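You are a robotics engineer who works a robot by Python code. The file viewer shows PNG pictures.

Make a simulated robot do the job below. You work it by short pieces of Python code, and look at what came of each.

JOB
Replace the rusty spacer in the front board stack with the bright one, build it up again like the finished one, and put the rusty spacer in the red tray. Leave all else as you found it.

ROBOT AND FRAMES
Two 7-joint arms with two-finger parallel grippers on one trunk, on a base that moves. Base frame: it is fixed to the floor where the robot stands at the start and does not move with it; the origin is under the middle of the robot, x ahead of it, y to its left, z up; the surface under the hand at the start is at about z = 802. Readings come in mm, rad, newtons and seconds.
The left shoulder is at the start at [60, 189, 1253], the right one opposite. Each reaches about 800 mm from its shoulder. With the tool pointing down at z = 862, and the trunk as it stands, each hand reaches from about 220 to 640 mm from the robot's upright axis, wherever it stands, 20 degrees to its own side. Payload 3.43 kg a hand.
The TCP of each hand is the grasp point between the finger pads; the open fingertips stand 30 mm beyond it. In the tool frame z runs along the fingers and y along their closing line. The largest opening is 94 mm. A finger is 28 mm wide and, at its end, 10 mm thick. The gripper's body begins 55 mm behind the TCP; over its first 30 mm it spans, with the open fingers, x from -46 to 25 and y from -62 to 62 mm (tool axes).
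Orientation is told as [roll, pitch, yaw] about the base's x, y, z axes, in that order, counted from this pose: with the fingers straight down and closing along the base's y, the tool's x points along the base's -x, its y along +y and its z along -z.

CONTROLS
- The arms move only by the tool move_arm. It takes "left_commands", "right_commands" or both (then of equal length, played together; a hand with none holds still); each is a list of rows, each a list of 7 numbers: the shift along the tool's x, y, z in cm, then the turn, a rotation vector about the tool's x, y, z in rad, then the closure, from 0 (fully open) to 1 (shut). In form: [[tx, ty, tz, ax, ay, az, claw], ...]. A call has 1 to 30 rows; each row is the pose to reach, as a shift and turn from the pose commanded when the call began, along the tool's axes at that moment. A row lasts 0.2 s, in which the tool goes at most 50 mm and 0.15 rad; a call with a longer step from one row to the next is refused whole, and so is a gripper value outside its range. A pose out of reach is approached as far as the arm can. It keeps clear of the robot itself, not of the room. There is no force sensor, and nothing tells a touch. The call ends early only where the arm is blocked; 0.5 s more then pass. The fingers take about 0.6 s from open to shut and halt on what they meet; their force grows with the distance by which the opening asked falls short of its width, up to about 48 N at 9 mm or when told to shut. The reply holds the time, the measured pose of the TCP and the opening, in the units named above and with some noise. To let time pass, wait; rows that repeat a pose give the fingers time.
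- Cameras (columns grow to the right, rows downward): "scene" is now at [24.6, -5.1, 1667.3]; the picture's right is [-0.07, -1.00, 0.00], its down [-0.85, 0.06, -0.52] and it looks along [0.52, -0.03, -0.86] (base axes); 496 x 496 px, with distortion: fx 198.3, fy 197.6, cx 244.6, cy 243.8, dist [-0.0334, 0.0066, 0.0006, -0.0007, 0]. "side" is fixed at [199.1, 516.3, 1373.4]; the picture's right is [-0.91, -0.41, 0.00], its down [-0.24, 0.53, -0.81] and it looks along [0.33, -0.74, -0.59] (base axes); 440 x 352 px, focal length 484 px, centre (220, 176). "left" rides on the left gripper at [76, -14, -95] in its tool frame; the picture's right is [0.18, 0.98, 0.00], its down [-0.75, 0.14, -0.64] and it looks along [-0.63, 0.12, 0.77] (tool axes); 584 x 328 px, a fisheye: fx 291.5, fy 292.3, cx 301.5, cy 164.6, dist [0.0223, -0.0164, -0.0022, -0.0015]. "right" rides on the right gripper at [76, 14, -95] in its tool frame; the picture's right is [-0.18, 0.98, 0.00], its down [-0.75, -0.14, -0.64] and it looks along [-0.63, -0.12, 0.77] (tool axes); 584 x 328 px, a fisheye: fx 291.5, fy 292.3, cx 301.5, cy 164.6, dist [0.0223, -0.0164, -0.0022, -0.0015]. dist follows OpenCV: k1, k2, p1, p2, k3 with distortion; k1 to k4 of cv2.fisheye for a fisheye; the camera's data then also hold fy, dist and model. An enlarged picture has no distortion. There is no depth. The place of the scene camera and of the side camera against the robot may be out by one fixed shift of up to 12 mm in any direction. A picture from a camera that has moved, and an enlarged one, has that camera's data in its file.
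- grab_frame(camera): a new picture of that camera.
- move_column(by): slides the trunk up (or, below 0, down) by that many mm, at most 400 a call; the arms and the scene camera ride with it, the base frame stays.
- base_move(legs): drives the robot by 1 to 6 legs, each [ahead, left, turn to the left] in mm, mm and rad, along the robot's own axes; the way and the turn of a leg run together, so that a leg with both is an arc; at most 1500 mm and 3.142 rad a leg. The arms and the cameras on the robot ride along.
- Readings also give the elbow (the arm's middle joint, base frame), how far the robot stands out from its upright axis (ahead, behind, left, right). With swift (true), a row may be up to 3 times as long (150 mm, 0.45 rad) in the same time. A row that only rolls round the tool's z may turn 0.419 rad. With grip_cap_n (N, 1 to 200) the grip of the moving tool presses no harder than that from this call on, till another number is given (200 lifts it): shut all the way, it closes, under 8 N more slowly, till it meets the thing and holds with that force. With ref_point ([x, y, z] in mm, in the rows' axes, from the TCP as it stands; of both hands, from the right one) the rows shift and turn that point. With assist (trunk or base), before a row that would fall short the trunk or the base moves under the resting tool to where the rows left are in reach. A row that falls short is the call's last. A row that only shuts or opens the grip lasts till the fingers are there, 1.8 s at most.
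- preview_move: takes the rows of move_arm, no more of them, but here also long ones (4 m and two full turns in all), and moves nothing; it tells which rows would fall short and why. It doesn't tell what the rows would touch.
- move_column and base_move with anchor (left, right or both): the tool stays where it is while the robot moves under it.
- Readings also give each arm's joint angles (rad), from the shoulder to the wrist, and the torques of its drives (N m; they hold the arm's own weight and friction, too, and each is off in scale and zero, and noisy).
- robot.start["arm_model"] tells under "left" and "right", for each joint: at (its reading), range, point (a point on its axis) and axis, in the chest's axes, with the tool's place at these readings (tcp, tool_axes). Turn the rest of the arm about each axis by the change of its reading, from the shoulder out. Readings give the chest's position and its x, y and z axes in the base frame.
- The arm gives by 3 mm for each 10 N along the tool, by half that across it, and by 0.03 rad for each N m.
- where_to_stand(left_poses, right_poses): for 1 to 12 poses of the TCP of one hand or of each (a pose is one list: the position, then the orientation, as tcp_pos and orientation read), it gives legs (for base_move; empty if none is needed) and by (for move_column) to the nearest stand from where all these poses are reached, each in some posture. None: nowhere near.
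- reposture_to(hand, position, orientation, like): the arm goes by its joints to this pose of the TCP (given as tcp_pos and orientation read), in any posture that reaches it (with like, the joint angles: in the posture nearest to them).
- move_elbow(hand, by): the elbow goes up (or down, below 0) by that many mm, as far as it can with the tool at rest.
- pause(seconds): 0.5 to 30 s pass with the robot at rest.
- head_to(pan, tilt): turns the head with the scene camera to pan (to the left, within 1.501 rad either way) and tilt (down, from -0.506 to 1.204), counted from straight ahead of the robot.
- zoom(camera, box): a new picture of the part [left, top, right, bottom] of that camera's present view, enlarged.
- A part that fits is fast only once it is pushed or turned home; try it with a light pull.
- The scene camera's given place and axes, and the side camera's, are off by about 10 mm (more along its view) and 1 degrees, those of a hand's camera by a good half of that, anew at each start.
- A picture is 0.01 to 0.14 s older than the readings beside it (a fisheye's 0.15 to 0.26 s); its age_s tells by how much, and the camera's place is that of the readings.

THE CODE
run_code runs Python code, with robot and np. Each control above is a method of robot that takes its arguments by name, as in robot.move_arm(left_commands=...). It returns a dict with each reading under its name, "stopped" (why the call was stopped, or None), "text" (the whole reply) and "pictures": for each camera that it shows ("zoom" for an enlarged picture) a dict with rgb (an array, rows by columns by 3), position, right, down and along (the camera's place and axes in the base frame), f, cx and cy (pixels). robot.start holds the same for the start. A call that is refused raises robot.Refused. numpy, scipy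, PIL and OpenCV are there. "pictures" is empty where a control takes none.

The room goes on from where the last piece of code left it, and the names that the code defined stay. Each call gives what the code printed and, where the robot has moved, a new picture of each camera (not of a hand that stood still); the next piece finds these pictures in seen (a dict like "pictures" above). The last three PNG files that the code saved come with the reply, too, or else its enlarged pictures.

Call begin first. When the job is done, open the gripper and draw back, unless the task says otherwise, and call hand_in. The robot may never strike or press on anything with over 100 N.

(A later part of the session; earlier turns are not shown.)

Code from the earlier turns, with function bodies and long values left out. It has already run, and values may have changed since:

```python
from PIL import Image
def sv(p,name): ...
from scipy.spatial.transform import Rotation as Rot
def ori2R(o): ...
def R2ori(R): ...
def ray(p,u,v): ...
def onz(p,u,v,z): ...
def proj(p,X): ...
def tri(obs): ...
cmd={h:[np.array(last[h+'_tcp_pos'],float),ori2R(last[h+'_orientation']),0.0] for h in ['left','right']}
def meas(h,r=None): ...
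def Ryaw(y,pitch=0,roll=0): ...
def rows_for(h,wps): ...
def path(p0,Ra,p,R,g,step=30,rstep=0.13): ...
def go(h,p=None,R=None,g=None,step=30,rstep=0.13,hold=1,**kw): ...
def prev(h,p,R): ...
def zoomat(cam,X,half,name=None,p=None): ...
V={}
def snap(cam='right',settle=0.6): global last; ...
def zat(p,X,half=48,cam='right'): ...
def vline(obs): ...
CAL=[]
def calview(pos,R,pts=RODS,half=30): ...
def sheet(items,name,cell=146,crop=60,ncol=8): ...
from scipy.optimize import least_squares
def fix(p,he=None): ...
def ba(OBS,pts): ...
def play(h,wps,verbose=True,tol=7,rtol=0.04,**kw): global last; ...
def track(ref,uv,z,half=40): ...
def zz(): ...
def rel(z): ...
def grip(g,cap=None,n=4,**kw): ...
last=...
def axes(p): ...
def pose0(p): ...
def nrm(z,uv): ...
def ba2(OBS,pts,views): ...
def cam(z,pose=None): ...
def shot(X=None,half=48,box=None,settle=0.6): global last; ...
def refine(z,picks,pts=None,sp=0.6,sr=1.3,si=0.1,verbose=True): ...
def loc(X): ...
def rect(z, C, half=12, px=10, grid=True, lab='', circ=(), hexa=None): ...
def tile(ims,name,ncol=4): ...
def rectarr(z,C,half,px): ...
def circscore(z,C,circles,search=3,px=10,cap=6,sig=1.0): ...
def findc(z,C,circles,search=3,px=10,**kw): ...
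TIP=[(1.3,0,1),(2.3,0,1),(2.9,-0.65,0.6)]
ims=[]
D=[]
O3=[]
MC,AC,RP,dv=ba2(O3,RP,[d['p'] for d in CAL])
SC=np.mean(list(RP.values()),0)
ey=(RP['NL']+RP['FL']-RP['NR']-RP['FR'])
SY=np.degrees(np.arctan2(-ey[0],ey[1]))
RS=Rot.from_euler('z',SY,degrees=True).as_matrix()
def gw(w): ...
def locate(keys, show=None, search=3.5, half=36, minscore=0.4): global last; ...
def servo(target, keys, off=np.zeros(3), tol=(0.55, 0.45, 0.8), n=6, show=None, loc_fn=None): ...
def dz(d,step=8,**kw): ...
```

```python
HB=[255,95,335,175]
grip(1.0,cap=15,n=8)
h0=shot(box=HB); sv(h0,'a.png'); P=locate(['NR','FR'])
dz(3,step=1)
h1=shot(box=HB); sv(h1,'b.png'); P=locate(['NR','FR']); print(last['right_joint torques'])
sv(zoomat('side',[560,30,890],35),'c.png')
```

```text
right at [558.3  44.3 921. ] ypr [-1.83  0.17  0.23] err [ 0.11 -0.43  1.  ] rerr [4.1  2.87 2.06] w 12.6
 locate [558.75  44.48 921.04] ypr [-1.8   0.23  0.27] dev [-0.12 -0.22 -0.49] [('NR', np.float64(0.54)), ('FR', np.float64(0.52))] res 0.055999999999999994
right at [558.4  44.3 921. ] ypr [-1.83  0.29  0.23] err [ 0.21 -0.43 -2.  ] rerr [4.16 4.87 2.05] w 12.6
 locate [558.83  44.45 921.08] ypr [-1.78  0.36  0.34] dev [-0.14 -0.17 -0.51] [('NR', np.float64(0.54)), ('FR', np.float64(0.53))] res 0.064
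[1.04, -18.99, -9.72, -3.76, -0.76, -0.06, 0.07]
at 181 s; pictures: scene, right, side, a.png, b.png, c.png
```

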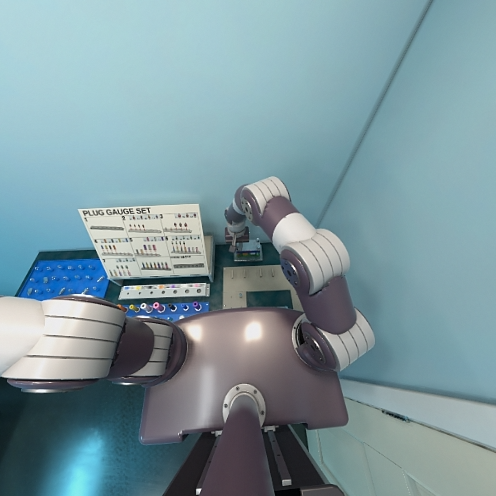

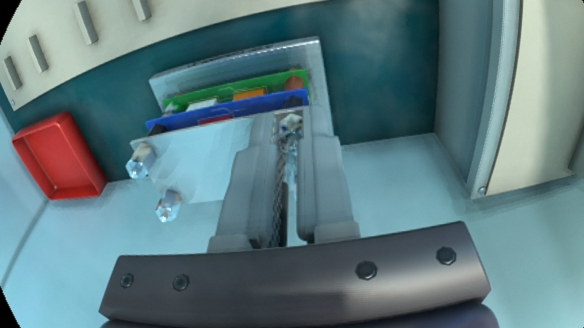

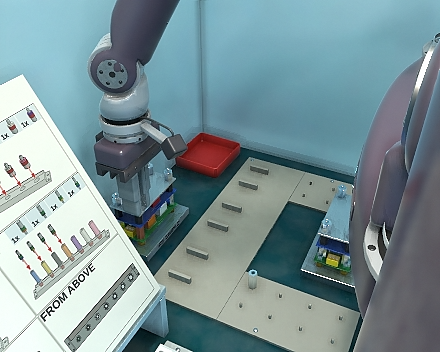

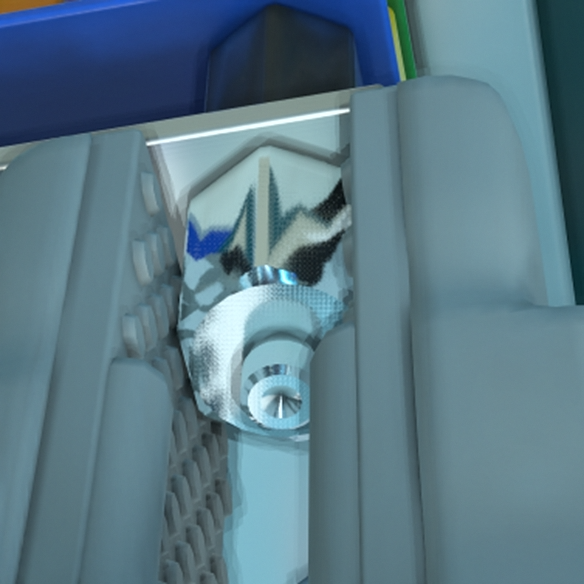

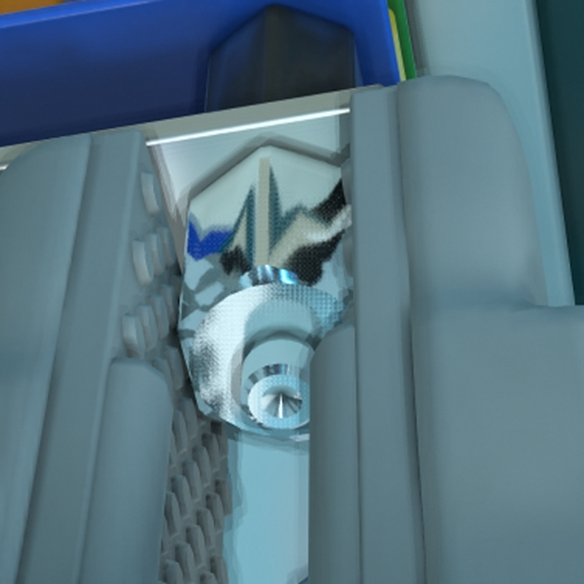

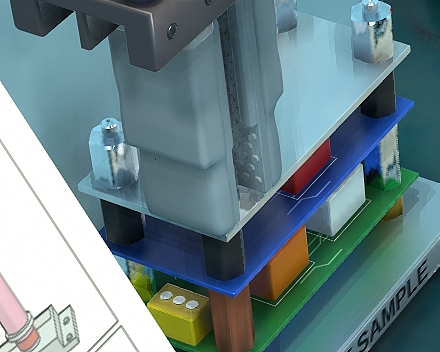

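```python
dz(-2.5,step=1)
grip(1.0,cap=30,n=4); print(last['right_joint torques'])
for a in (8,16,24):
    go('right',R=Ryaw(SY+a),rstep=0.05); print(last['right_joint torques'])
h1=shot(box=HB); sv(h1,'a.png'); P=locate(['NR','FR'])
```

```text
right at [558.4  44.2 921. ] ypr [-1.83  0.29  0.29] err [ 0.21 -0.53  0.5 ] rerr [5.16 4.83 2.05] w 12.6
right at [558.3  44.4 921. ] ypr [-1.78 -0.06 -0.06] err [ 0.11 -0.33  0.5 ] rerr [-1.03 -0.97  3.06] w 12.5
[0.83, -15.69, -8.41, -3.47, -0.79, -0.08, 0.08]
right at [558.3  44.5 921. ] ypr [ 5.96  0.11 -0.23] err [ 0.11 -0.23  0.5 ] rerr [-4.19  1.57 -1.56] w 12.5
[-1.15, -15.11, -7.23, -2.46, -0.29, 0.01, -0.09]
right at [558.3  44.5 921. ] ypr [14.09 -0.11 -0.06] err [ 0.11 -0.23  0.5 ] rerr [-0.48 -2.18  0.81] w 12.5
[-2.17, -14.28, -6.08, -1.42, -0.24, 0.39, -0.09]
right at [558.3  44.6 921. ] ypr [21.94  0.11 -0.11] err [ 0.11 -0.13  0.5 ] rerr [-2.6   1.11 -1.81] w 12.5
[-0.16, -14.17, -6.33, -1.91, -0.62, 0.48, -0.13]
 locate [558.78  44.72 920.85] ypr [22.21  0.01 -0.1 ] dev [-0.12 -0.01 -0.47] [('NR', np.float64(0.54)), ('FR', np.float64(0.53))] res 0.032
at 187 s; pictures: scene, right, side, a.png
```

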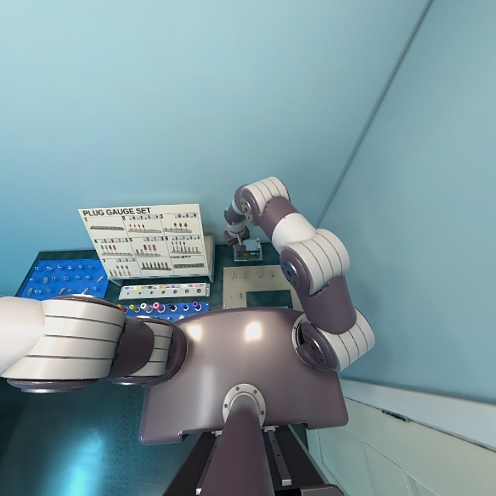

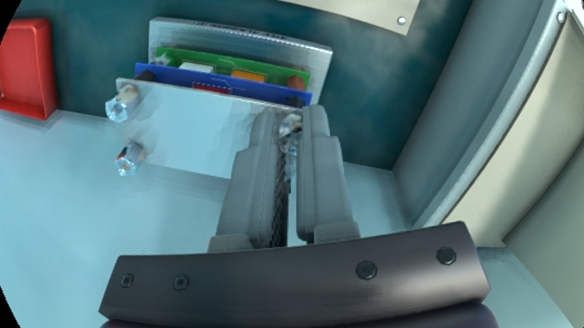

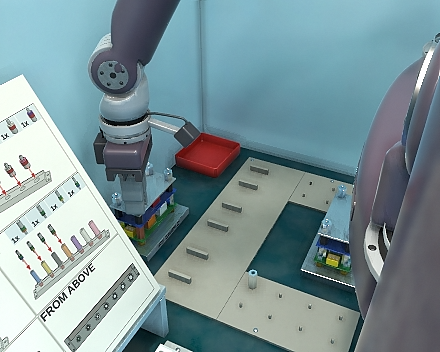

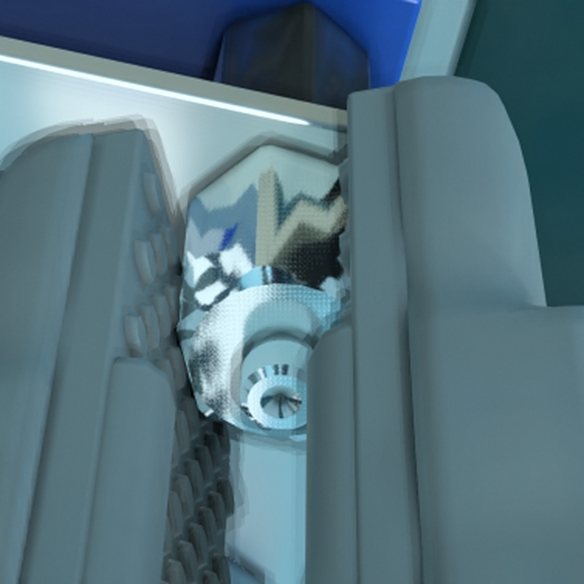

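```python
dz(1.0,step=1)
for a in (60,100):
    go('right',R=Ryaw(SY+a),rstep=0.1); print(last['right_joint torques'])
    P=locate(['NR','FR','FL'])
h1=shot(box=HB); sv(h1,'a.png')
sv(zoomat('side',[560,30,890],35),'c.png')
```

```text
right at [558.3  44.5 921.1] ypr [22.12 -0.06 -0.17] err [ 0.11 -0.23 -0.4 ] rerr [-2.4  -2.05  1.18] w 12.5
right at [558.1  44.7 921.1] ypr [58.33  0.    0.  ] err [-0.09 -0.03 -0.4 ] rerr [0.   0.   4.86] w 12.5
[0.53, -15.99, -7.93, -2.74, -0.78, 0.07, -0.04]
 locate [558.36  45.12 921.44] ypr [58.35  0.03  0.08] dev [-0.18  0.02  0.68] [('NR', np.float64(0.61)), ('FR', np.float64(0.53))] res 0.04
right at [557.9  44.7 921.2] ypr [97.92  0.11  0.17] err [-0.29 -0.03 -0.3 ] rerr [-2.4   2.69 -2.27] w 12.5
[-0.87, -15.34, -6.8, -2.14, -0.29, 0.13, -0.01]
 locate [558.15  45.31 921.07] ypr [98.    0.02  0.16] dev [0.06 0.18 0.15] [('FL', np.float64(0.56))] res 0.008
at 193 s; pictures: scene, right, side, a.png, c.png
```

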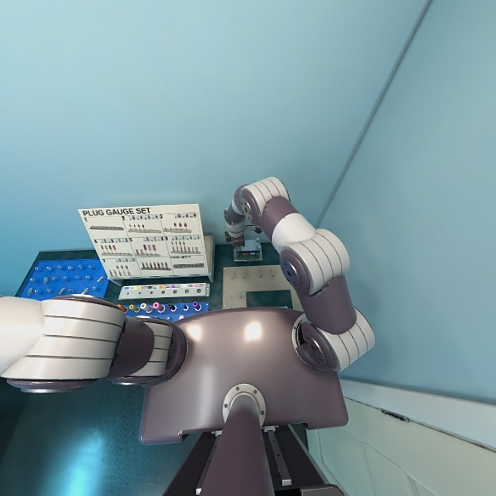

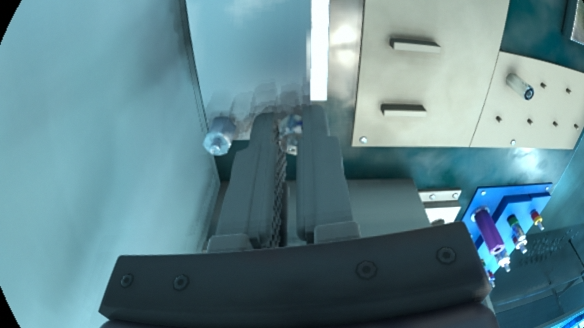

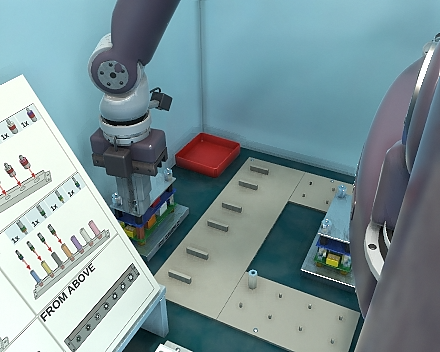

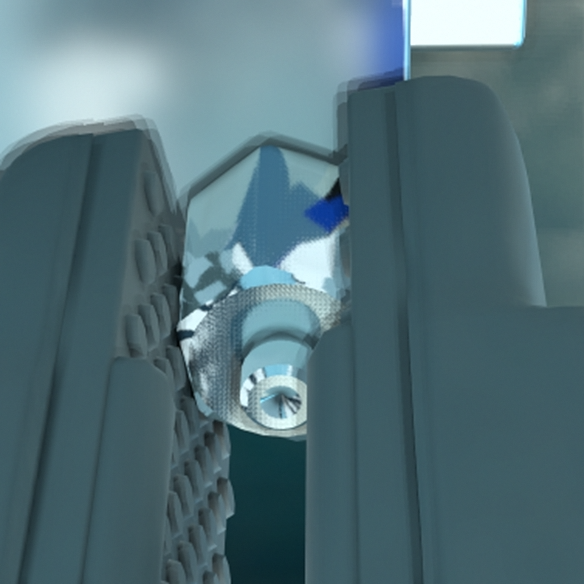

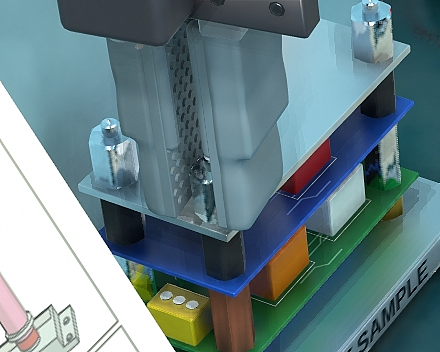

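```python
def spin(yaw,dzz=0,rstep=0.14,**kw):
    y0=np.degrees(R2ori(cmd['right'][1])[2]); p0,_,g=cmd['right']
    n=max(1,int(np.ceil(abs(np.radians(yaw-y0))/rstep)))
    w=[(p0+np.array([0,0,dzz])*k/n,Ryaw(y0+(yaw-y0)*k/n),g) for k in range(1,n+1)]
    return play('right',w+[w[-1]],verbose=False,**kw)
def pulltest(d=2.5):
    z0=last['right_tcp_pos'][2]; a=shot(box=HB)
    dz(d,step=1.5,verbose=False,hold=2); b=shot(box=HB); z1=last['right_tcp_pos'][2]; tq=last['right_joint torques']
    dz(-d,step=1.5,verbose=False,hold=2)
    print(' pull',z0,z1,tq[1:4]); return a,b
a,b=pulltest(); ims=[Image.fromarray(a['rgb']).crop((150,100,390,460))]
for i in range(3):
    grip(gw(24),n=3,verbose=False)
    spin(SY-20); grip(1.0,cap=30,n=6,verbose=False); print(last['right_gripper_width'],last['right_tcp_pos'])
    spin(SY+100,0.3); print(last['right_gripper_width'],last['right_tcp_pos'])
    a,b=pulltest(); ims.append(Image.fromarray(a['rgb']).crop((150,100,390,460)))
tile(ims,'a.png')
sv(zoomat('side',[560,30,890],35),'c.png')
```

```text
pull 921.2 921.2 [-18.54, -10.07, -3.78]
12.1 [557.7, 45.4, 919.9]
12.1 [557.7, 46.3, 921.6]
 pull 921.6 921.6 [-18.06, -9.18, -3.44]
12.5 [558.2, 44.4, 921.8]
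12.5 [557.4, 45.1, 922.2]
 pull 922.2 922.3 [-19.47, -10.63, -4.77]
12.5 [558.1, 45.6, 921.8]
12.5 [557.8, 45.8, 922.1]
 pull 922.1 922.1 [-18.46, -10.26, -4.08]
at 233 s; pictures: scene, side, a.png, c.png
```

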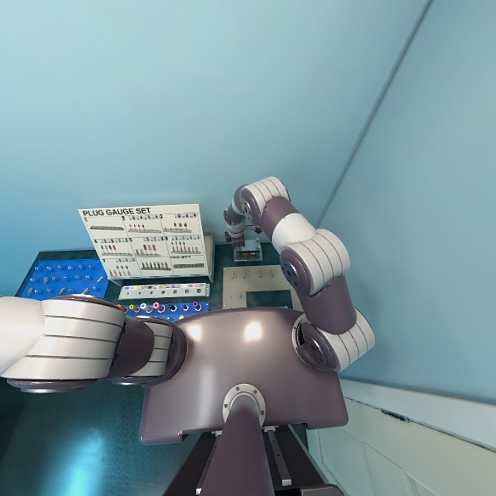

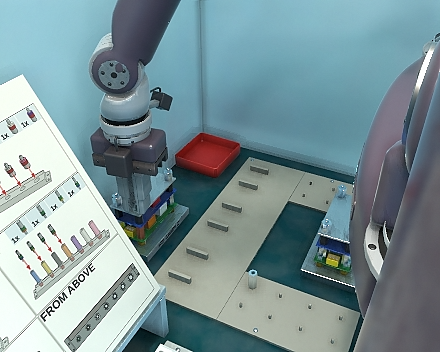

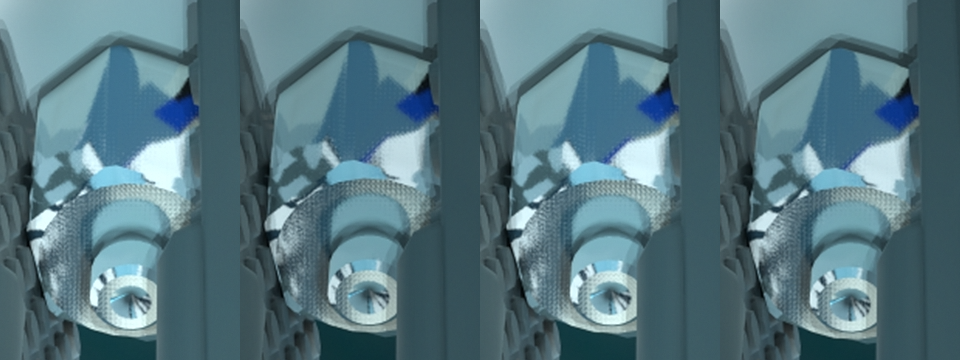

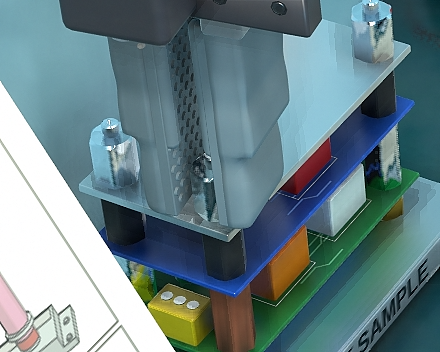

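```python
grip(gw(26),n=3,verbose=False); spin(SY-20); 
P=locate(['NR','FR','FL'])
z=shot(RP['NL'],40); z['pose']=P
X,s=findc(z,RP['NL'],TIP); print(X-RP['NL'],s)
def height(z,X,xy):
    o=cam(z)['position']; d=X-o; t=((np.array(xy[:2])-o[:2])@d[:2])/(d[:2]@d[:2]); Y=o+t*d; return Y
print('tip',height(z,X,RP['NL'])-RP['NL'])
X,s=findc(z,[RP['NL'][0],RP['NL'][1],902],[(6.5,0,1)]); print('hex top',height(z,X,RP['NL']),s)
sv(z,'a.png')
dz(50); sv(zoomat('side',[570,30,885],30),'c.png')
```

```text
locate [557.68  44.51 922.56] ypr [-21.98   0.1   -0.15] dev [ 0.75  0.5  -0.19] [('NR', np.float64(0.56))] res 0.016
[ 0.54 -0.12  0.  ] 0.5821418421287416
tip [0.11 0.17 0.69]
hex top [558.38  45.01 902.46] 0.6076028283356032
right at [557.7  44.8 972.4] ypr [-21.83   0.06  -0.06] err [-0.49  0.07  0.  ] rerr [-0.56  1.3   2.13] w 26.7
at 241 s; pictures: scene, right, side, a.png, c.png
```

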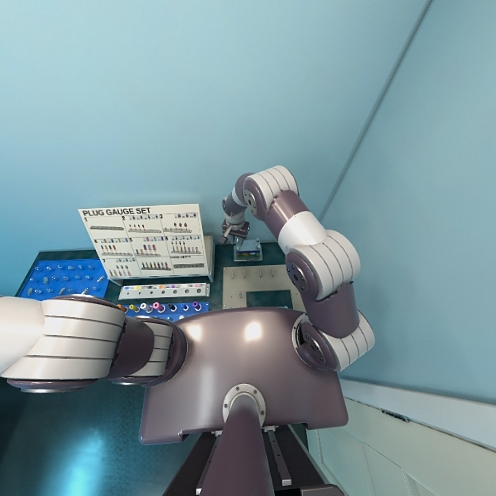

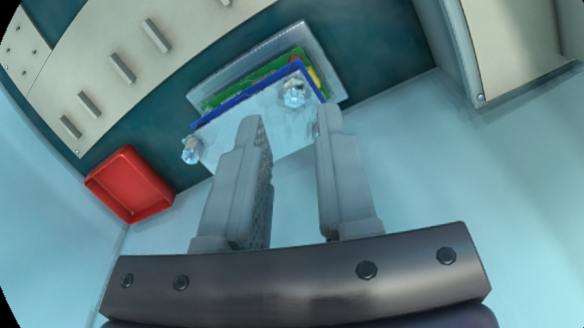

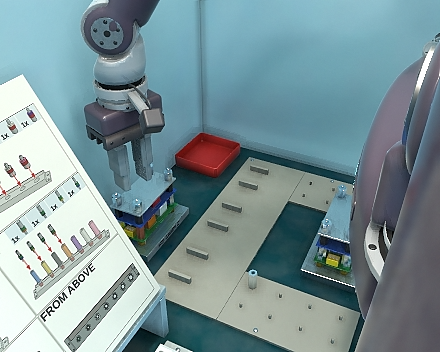

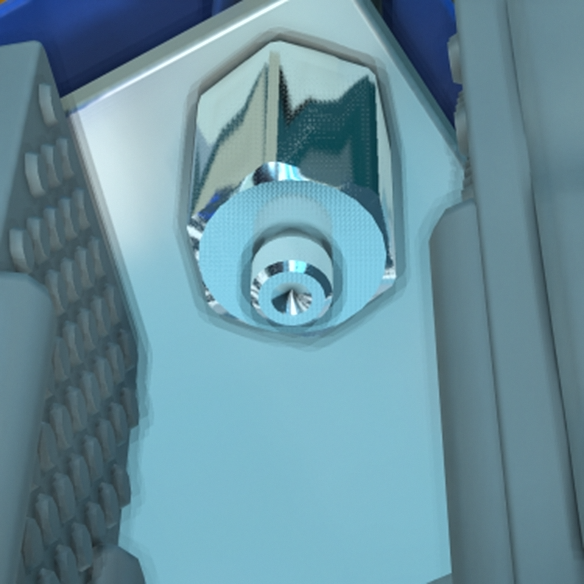

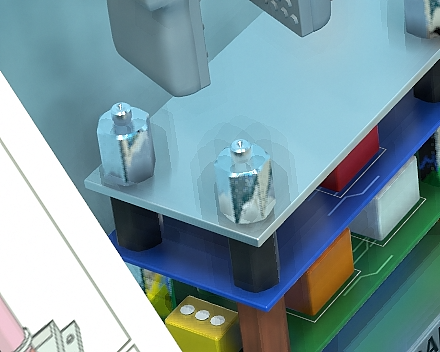

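```python
TIPS0={k:v.copy() for k,v in RP.items()}
turns={'NL':460}
dz(-50); P,e=servo([RP['NL'][0],RP['NL'][1],922.3],['NR'])
def pull(d=2.5):
    global last
    last=robot.pause(seconds=0.5); z0=last['right_tcp_pos'][2]; t0=np.array(last['right_joint torques'])
    dz(d,step=1.5,verbose=False,hold=3); z1=last['right_tcp_pos'][2]; t1=np.array(last['right_joint torques'])
    free=z1-z0>d*0.5
    print('  pull',z0,z1,(t1-t0)[1:4],'free?',free)
    return free
for i in range(6):
    grip(1.0,cap=30,n=6,verbose=False); w0=last['right_gripper_width']
    spin(SY+100,0.3); turns['NL']+=120; print(turns['NL'],w0,last['right_gripper_width'],last['right_tcp_pos'])
    if pull(): break
    dz(-2.5,step=1.5,verbose=False); grip(gw(24),n=3,verbose=False); spin(SY-20)
sv(shot(box=HB),'a.png'); sv(zoomat('side',[570,30,885],30),'c.png')
```

```text
right at [559.7  42.7 920.9] ypr [-21.83   0.06  -0.06] err [ 1.51 -2.03 -1.5 ] rerr [-0.56  1.3   2.13] w 26.7
 locate [558.99  43.33 921.06] ypr [-21.89   0.07  -0.1 ] dev [-0.43 -0.08 -0.16] [('NR', np.float64(0.55))] res 0.008
 locate [557.48  45.28 923.29] ypr [-21.87   0.11  -0.03] dev [ 0.12  0.17 -0.14] [('NR', np.float64(0.54))] res 0.0
 locate [558.11  45.43 922.63] ypr [-21.82   0.08  -0.03] dev [0.45 0.15 0.08] [('NR', np.float64(0.55))] res 0.008
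 locate [558.11  45.43 922.64] ypr [-21.82   0.08  -0.03] dev [0.45 0.14 0.09] [('NR', np.float64(0.55))] res 0.008
 locate [558.1   45.43 922.63] ypr [-21.82   0.08  -0.03] dev [0.45 0.14 0.08] [('NR', np.float64(0.56))] res 0.008
 locate [558.46  44.19 922.05] ypr [-21.9    0.06  -0.08] dev [-0.03  0.25 -0.33] [('NR', np.float64(0.57))] res 0.008
 locate [557.12  44.09 922.2 ] ypr [-21.83   0.05  -0.03] dev [-0.27 -0.19  0.08] [('NR', np.float64(0.56))] res 0.008
servo err [1.07 0.64 0.1 ] after 6
580 12.5 12.5 [558.3, 44.1, 922.9]
  pull 922.9 922.9 [-2.14 -1.68 -1.01] free? False
700 12.3 12.3 [558.3, 44.0, 922.6]
  pull 922.6 922.6 [-2.4  -2.11 -1.51] free? False
820 12.2 12.2 [558.1, 45.8, 923.9]
  pull 923.9 923.7 [-3.29 -1.89 -0.73] free? False
940 12.0 12.0 [556.0, 45.7, 923.0]
  pull 923.0 923.3 [-1.1   0.04  0.89] free? False
1060 12.2 12.2 [556.0, 44.9, 923.7]
  pull 923.7 923.8 [-2.02 -1.28 -0.16] free? False
1180 12.4 12.4 [558.1, 44.9, 923.6]
  pull 923.6 923.6 [-2.54 -2.08 -0.76] free? False
at 323 s; pictures: scene, right, side, a.png, c.png
```

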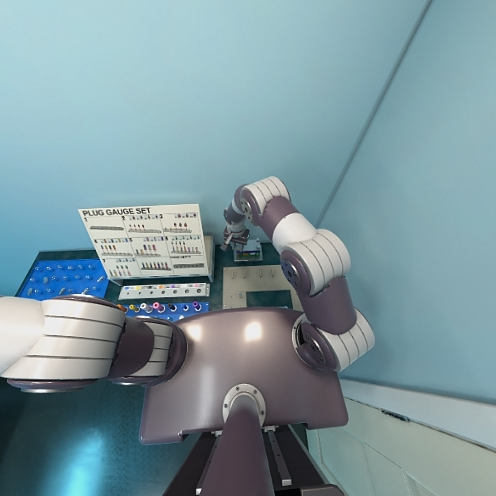

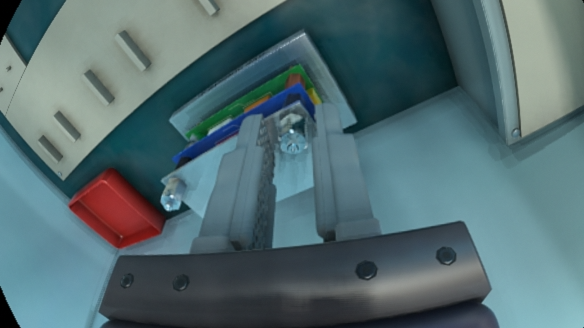

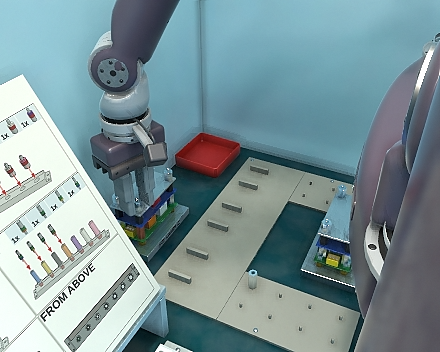

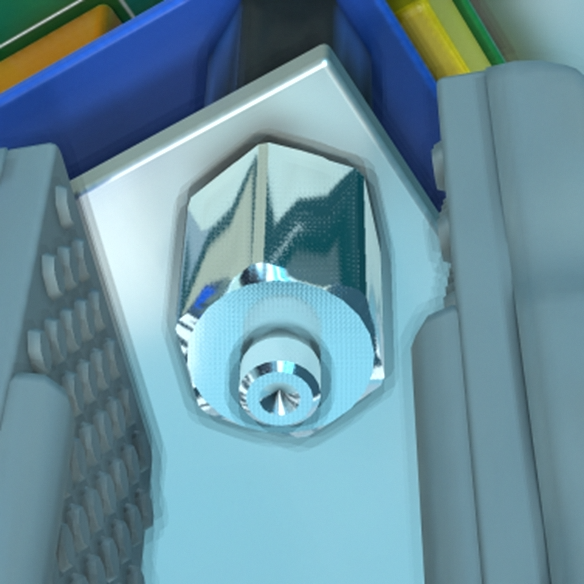

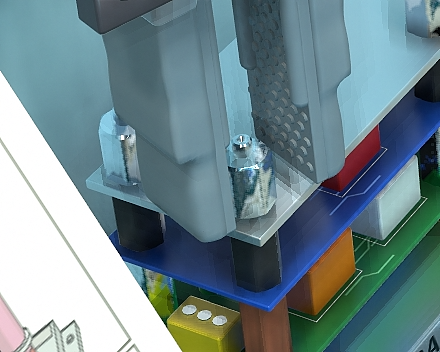

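```python
def tipz(k,P,z):
    X,s=findc(z,RP[k],TIP); return height(z,X,RP[k])[2],s
def own(keys,show=None):
    return locate(keys,show,search=4)
import io,contextlib
def quiet(f,*a,**k):
    with contextlib.redirect_stdout(io.StringIO()): return f(*a,**k)
P=locate(['NR']); z=shot(RP['NL'],40); z['pose']=P; RP['NL'][2]=909; print(tipz('NL',P,z))
def unscrew(k,y0,y1,n,pitch=0.9,keys=None,ztcp=14.3):
    for i in range(n):
        RP[k][2]=TIPS0[k][2]+pitch*turns[k]/360
        P,e=quiet(servo,[RP[k][0],RP[k][1],RP[k][2]+ztcp],keys or [k],tol=(0.6,0.6,1.0),n=4)
        grip(1.0,cap=30,n=6,verbose=False); w0=last['right_gripper_width']
        spin(y1,0.8); turns[k]+=round(y1-y0); print(turns[k],e,w0,last['right_gripper_width'],last['right_tcp_pos'],end='')
        if pull(): return True
        dz(-3,step=1.5,verbose=False); grip(gw(24),n=3,verbose=False); spin(y0)
    return False
print(unscrew('NL',SY-20,SY+100,6,keys=['NL','NR']))
sv(shot(box=HB),'a.png'); sv(zoomat('side',[570,30,885],30),'c.png')
```

```text
locate [558.1   44.64 923.95] ypr [-21.8    0.    -0.22] dev [ 0.84  0.41 -0.03] [('NR', np.float64(0.55))] res 0.016
(np.float64(908.4971329129), np.float64(0.5806453965404303))
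1300 [-0.23  0.08 -0.7 ] 12.4 12.4 [557.8, 45.1, 924.3]  pull 924.3 924.3 [-1.61 -0.98 -0.33] free? False
1420 [ 0.2  -0.2  -0.23] 12.5 12.5 [557.3, 43.8, 924.1]  pull 924.1 924.2 [-2.16 -1.29 -0.34] free? False
1540 [-0.21  0.48  0.02] 12.5 12.5 [556.7, 44.4, 924.9]  pull 924.9 927.0 [-0.24 -0.82 -0.61] free? True
True
at 360 s; pictures: scene, right, side, a.png, c.png
```

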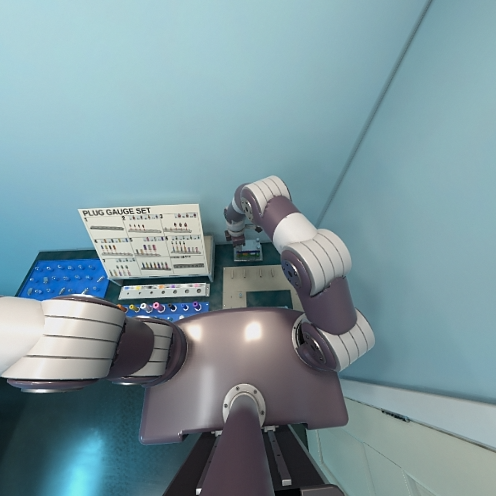

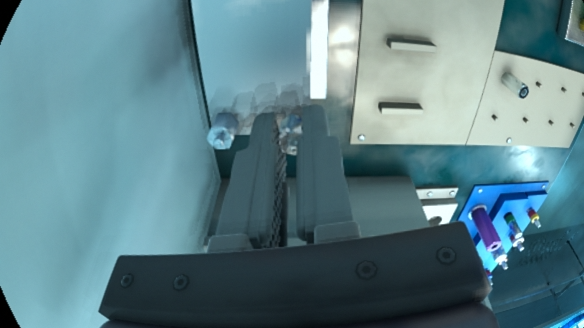

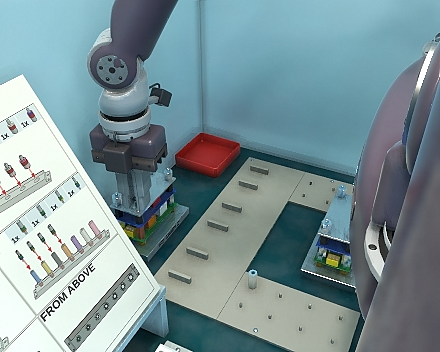

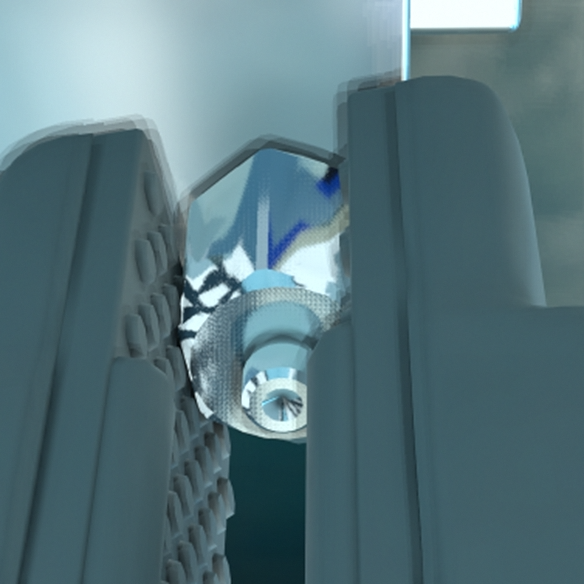

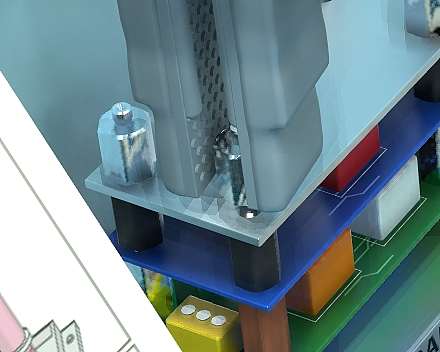

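```python
dz(8,step=1.5); sv(zoomat('side',[570,30,890],30),'a.png')
dz(20,step=3); spin(SY)
P=locate(['NR','FR']); z=shot([558,44,890],50); z['pose']=P; sv(z,'b.png'); V['stud']=z
sv(zoomat('side',[565,40,900],30),'c.png')
```

```text
right at [557.2  43.4 935.7] ypr [98.2   0.23  0.17] err [-0.29 -0.27 -0.34] rerr [-4.38  2.4   2.73] w 12.5
right at [557.9  41.8 956.1] ypr [98.2   0.23  0.17] err [ 0.41 -1.87  0.06] rerr [-4.38  2.4   2.73] w 12.5
 locate [557.99  43.17 955.28] ypr [-1.77  0.21 -0.02] dev [ 0.04  0.53 -0.12] [('NR', np.float64(0.57)), ('FR', np.float64(0.54))] res 0.04
at 368 s; pictures: scene, right, side, a.png, b.png, c.png
```

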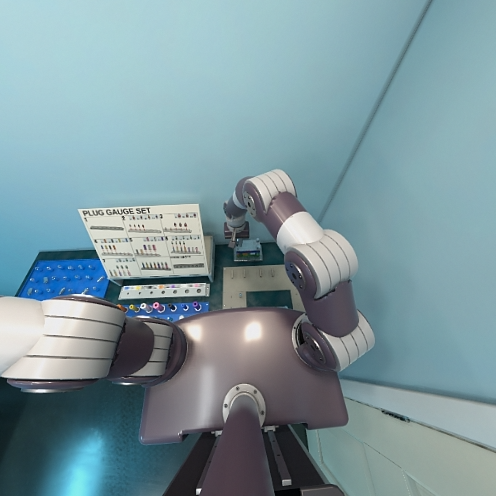

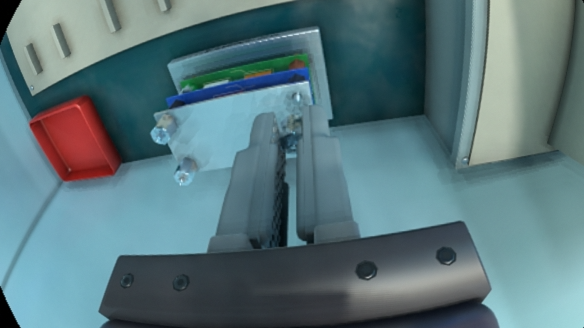

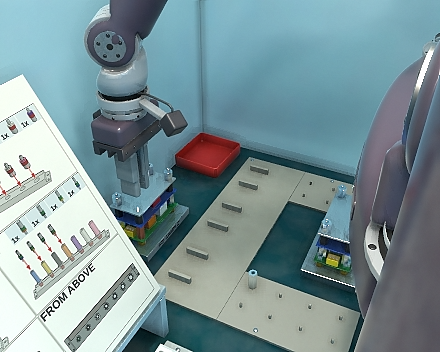

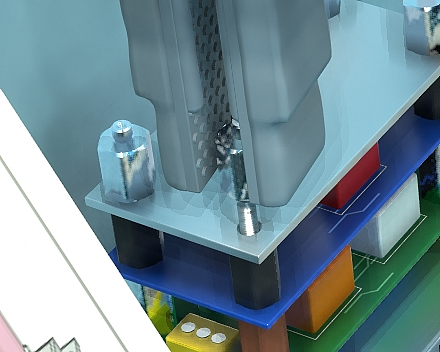

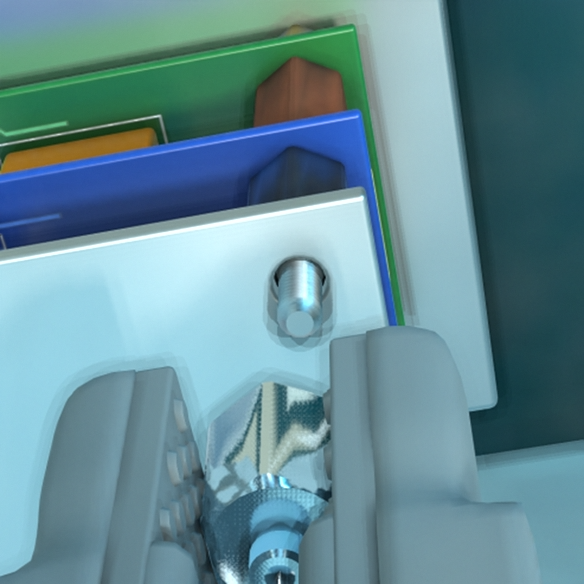

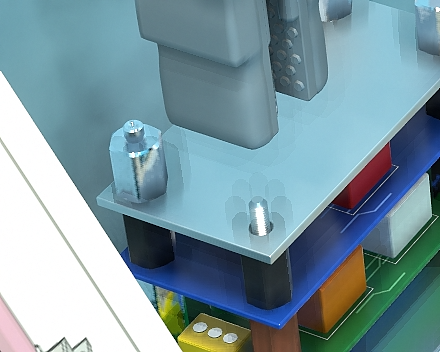

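```python
dz(25)
go('right',[470,10,960],Ryaw(0)); B1=shot([455,10,810],110); sv(B1,'a.png')
go('right',[450,-10,960],Ryaw(90)); B2=shot([455,-20,810],110); sv(B2,'b.png')
go('right',[470,-130,960],Ryaw(0)); B3=shot([440,-150,810],120); sv(B3,'c.png')
```

```text
right at [558.1  42.9 980.6] ypr [-1.78  0.17  0.  ] err [ 0.61 -0.77 -0.44] rerr [0.1  3.   3.06] w 12.5
right at [468.7  10.2 961.5] ypr [-0.29 -0.11 -0.  ] err [-1.3  0.2  1.5] rerr [-0. -2. -5.] w 12.5
right at [450.4 -11.4 960.1] ypr [89.9   0.29  0.23] err [ 0.4 -1.4  0.1] rerr [-5.    4.   -1.81] w 12.5
right at [ 467.6 -131.2  960. ] ypr [ 0.17  0.11 -0.17] err [-2.4 -1.2  0. ] rerr [-3.  2.  3.] w 12.5
at 379 s; pictures: scene, right, side, a.png, b.png, c.png
```

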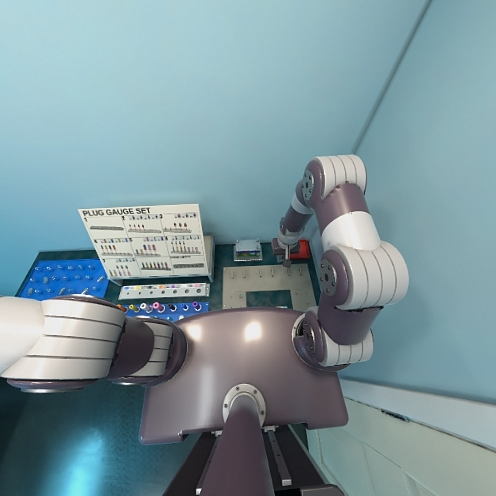

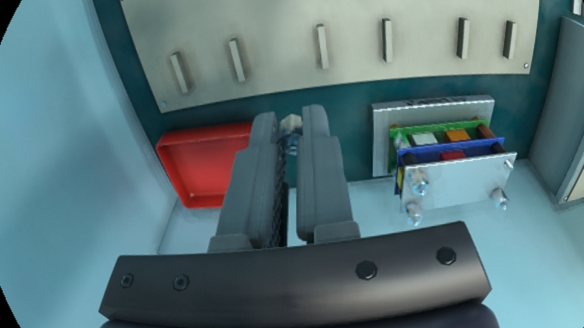

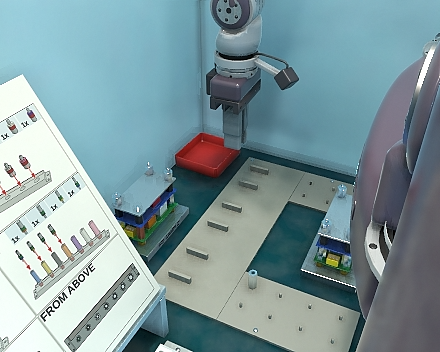

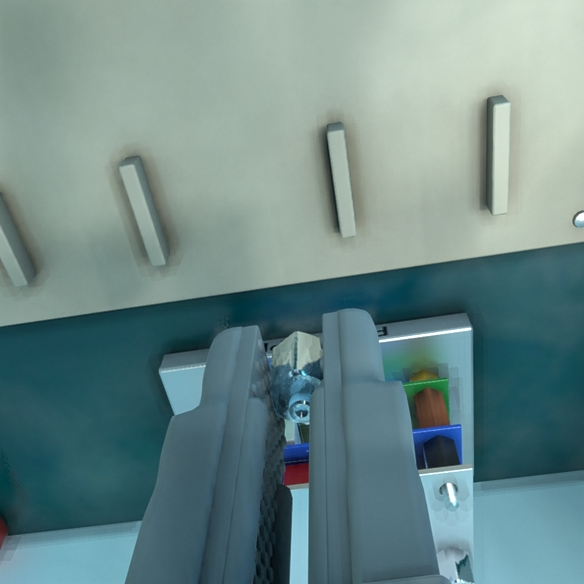

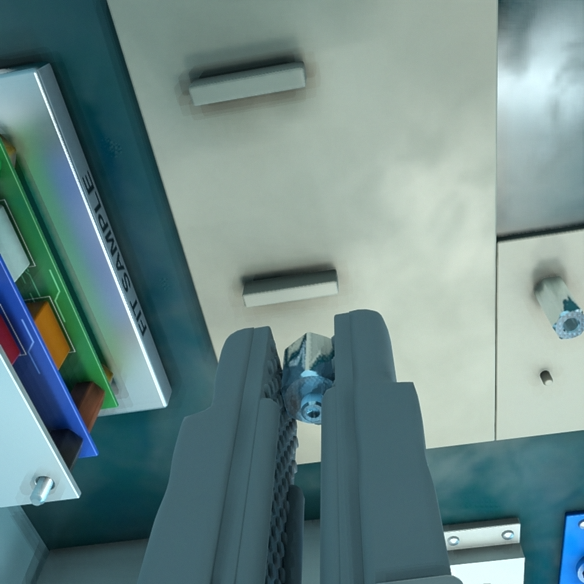

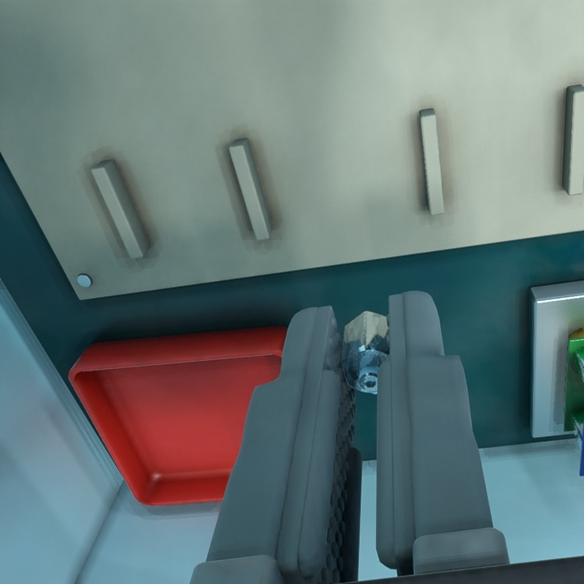

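```python
b1,b2,b3=cam(B1),cam(B2),cam(B3)
for n,a,b in [('r4 near',(127,166),(304,78)),('r4 far',(158,264),(192,97)),('r2 near',(335,131),(338,288)),('r2 far',(348,236),(246,300))]:
    X,e=tri([(b1,*a),(b2,*b)]); print(n,X,loc(X),e)
for z in (802,804,806,808):
    print(z,'mat edge',[round(loc(onz(c,u,v,z))[0],1) for c,u,v in [(b1,0,325),(b1,583,242),(b2,108,0),(b2,218,360),(b3,80,299)]], 'rail foot',loc(onz(b1,126,158,z))[:2],loc(onz(b2,303,62,z))[:2])
zr=816
for n,c,a,b in [('r1',b1,(503,103),(500,213)),('r4',b1,(127,166),(158,264)),('r3',b3,(428,116),(437,213)),('r5',b3,(237,148),(262,238)),('r6',b3,(98,170),(134,257))]:
    print(n,loc(onz(c,*a,zr)),loc(onz(c,*b,zr)))
print('tray',[onz(b3,u,v,825) for u,v in [(70,372),(140,503)]], onz(b3,95,342,802))
```

```text
r4 near [447.49 -49.81 816.25] [-126.44  -52.22  816.25] [0.39, 0.39]
r4 far [484.39 -51.29 816.41] [-89.5  -52.45 816.41] [0.13, 0.13]
r2 near [449.55  23.85 817.03] [-126.88   21.47  817.03] [0.37, 0.37]
r2 far [486.57  22.41 816.62] [-89.83  21.29 816.62] [0.55, 0.55]
802 mat edge [np.float64(-66.9), np.float64(-66.4), np.float64(-68.0), np.float64(-68.1), np.float64(-68.5)] rail foot [-125.2   -55.99] [-126.51  -54.71]
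804 mat edge [np.float64(-67.8), np.float64(-67.3), np.float64(-68.5), np.float64(-68.6), np.float64(-69.4)] rail foot [-125.69  -55.37] [-126.62  -55.01]
806 mat edge [np.float64(-68.8), np.float64(-68.3), np.float64(-69.1), np.float64(-69.2), np.float64(-70.3)] rail foot [-126.18  -54.74] [-126.72  -55.31]
808 mat edge [np.float64(-69.7), np.float64(-69.2), np.float64(-69.7), np.float64(-69.8), np.float64(-71.3)] rail foot [-126.67  -54.12] [-126.83  -55.62]
r1 [-126.39   78.1   816.  ] [-89.12  78.02 816.  ]
r4 [-126.01  -52.17  816.  ] [-89.21 -52.54 816.  ]
r3 [-127.96 -108.69  816.  ] [ -91.   -108.56  816.  ]
r5 [-127.27 -182.41  816.  ] [ -90.98 -182.86  816.  ]
r6 [-127.2 -238.8  816. ] [ -90.65 -239.89  816.  ]
tray [array([ 522.93, -290.12,  825.  ]), array([ 616.54, -298.32,  825.  ])] [ 521.49 -285.84  802.  ]
at 379 s; pictures: none, as the robot has not moved
```

```python
MAT=806.5
def W(x,y,z): return RS@np.array([x,y,z],float)+[SC[0],SC[1],0]
PARK={'nNL':W(-175,20,MAT),'nNR':W(-175,-20,MAT),'nFL':W(-175,-60,MAT),'nFR':W(-175,-100,MAT),
      'sNL':W(-175,-140,MAT),'sNR':W(-175,-180,MAT),'sFL':W(-175,-220,MAT),'sFR':W(-175,60,MAT)}
def lower_to_touch(ztouch,over=1.5,fast=5):
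    # TCP height at which the load should meet the surface
    p=cmd['right'][0].copy()
    go('right',[p[0],p[1],ztouch+fast],step=10,verbose=False); z=shot(box=HB,settle=0.5); zm=pose0(z)[0][2]
    log=[(round(cmd['right'][0][2],1),round(zm,1),last['right_joint torques'][1])]
    todo=zm-ztouch+over
    for i in range(3):
        dz(-todo/3,step=1.2,verbose=False,hold=2); log.append((round(cmd['right'][0][2],1),last['right_tcp_pos'][2],last['right_joint torques'][1]))
    print(' touch',ztouch,[tuple(map(float,l)) for l in log])
def release(w=26,up=35):
    p,R,_=cmd['right']; w0=last['right_gripper_width']
    play('right',[(p,R,gw(x)) for x in (w0-3,w0,w0+2,w0+4,(w0+4+w)/2,w,w)],verbose=False)
    dz(up,step=10,verbose=False)
X=PARK['nNL']; go('right',X+[0,0,110],Ryaw(SY)); go('right',X+[0,0,55]); print(last['right_joint angles'])
lower_to_touch(MAT+35.6)
sv(zoomat('side',X+[0,0,15],25),'a.png')
```

```text
right at [402.5  24.8 918.5] ypr [-2.12 -0.17  0.06] err [1.09 0.77 2.  ] rerr [ 0.89 -3.03 -2.94] w 12.5
right at [403.   24.3 859.1] ypr [-2.12 -0.29 -0.06] err [ 1.59  0.27 -2.4 ] rerr [-1.18 -4.96 -2.94] w 12.5
[-0.574, 0.628, 0.934, 1.529, -0.031, 0.051, 0.639]
 touch 842.1 [(847.1, 845.9, -12.58), (845.3, 844.7, -12.41), (843.6, 843.1, -12.63), (841.8, 842.1, -12.78)]
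at 386 s; pictures: scene, right, side, a.png
```

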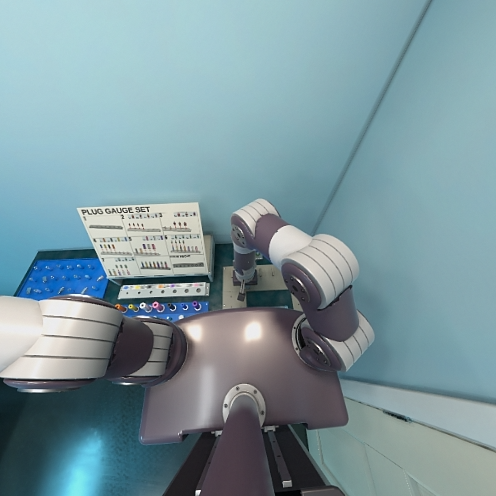

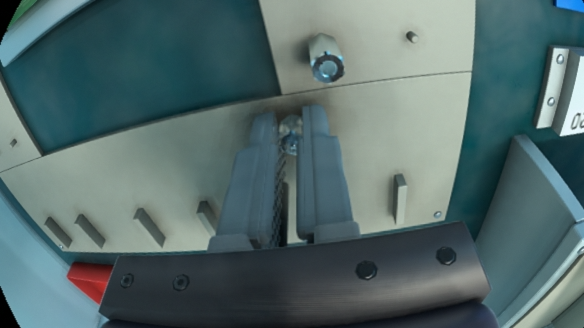

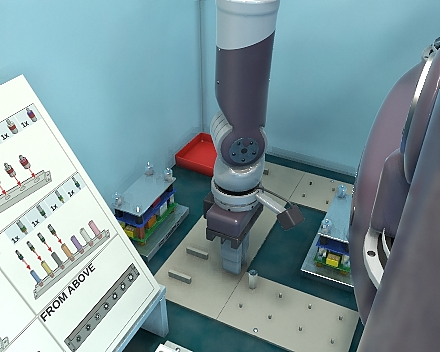

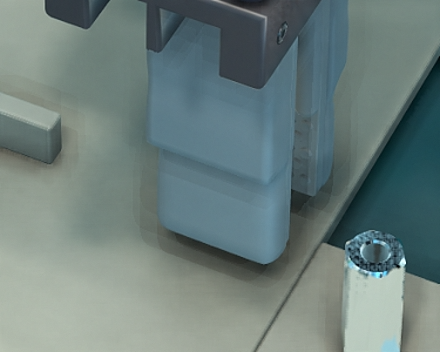

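```python
def probe(maxd=6,step=1.0,thr=1.3,need=2):
    # step down until the measured height stalls
    z0=last['right_tcp_pos'][2]; log=[(round(float(cmd['right'][0][2]),1),z0,last['right_joint torques'][1])]; stall=0; ok=False
    for i in range(int(np.ceil(maxd/step))):
        dz(-step,step=2,verbose=False,hold=2); z1=last['right_tcp_pos'][2]
        log.append((round(float(cmd['right'][0][2]),1),z1,last['right_joint torques'][1]))
        stall=stall+1 if abs(z1-z0)<0.25 else 0; z0=z1
        if stall>=need: ok=True; break
    print(' probe',ok,log); return ok
probe(5)
```

```text
probe True [(841.8, 842.1, -12.78), (840.8, 841.3, -12.21), (839.8, 842.2, -10.45), (838.8, 842.2, -9.49), (837.8, 842.2, -9.69)]
at 389 s; pictures: scene, side
```

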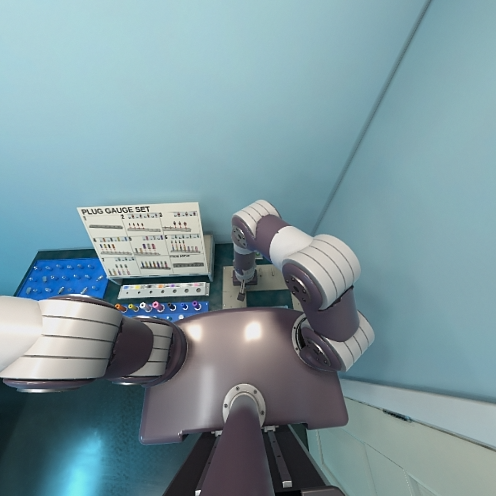

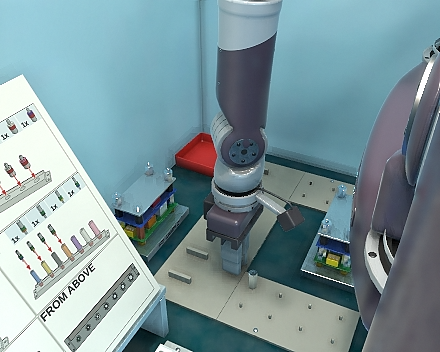

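```python
dz(2.2,step=1.5,verbose=False); release()
NUTH=21.3
def findpart(X,circ,half=40,search=4):
    z=shot(X,half); Y,s=findc(z,X,circ,search=search); return Y,s,z
Y,s,z=findpart(PARK['nNL']+[1,0,NUTH],TIP); print(Y,s); PARK['nNL'][:2]=Y[:2]
go('right',[450,-20,1000]); G={}
for y in (0,-90,140):
    spin(y); last=robot.pause(seconds=0.5); z=zoomat('side',[450,-20,1085],70); z['tcp']=meas('right'); G[y]=z
spin(SY)
for y,n in zip(G,'abc'): sv(G[y],n+'.png')
```

```text
[400.94  25.03 827.8 ] 0.6745345476132827
right at [ 452.1  -21.3 1000.5] ypr [-2.12  0.06 -0.11] err [ 2.1 -1.3  0.5] rerr [-1.96  1.07 -2.94] w 26.3
at 410 s; pictures: scene, right, side, a.png, b.png, c.png
```

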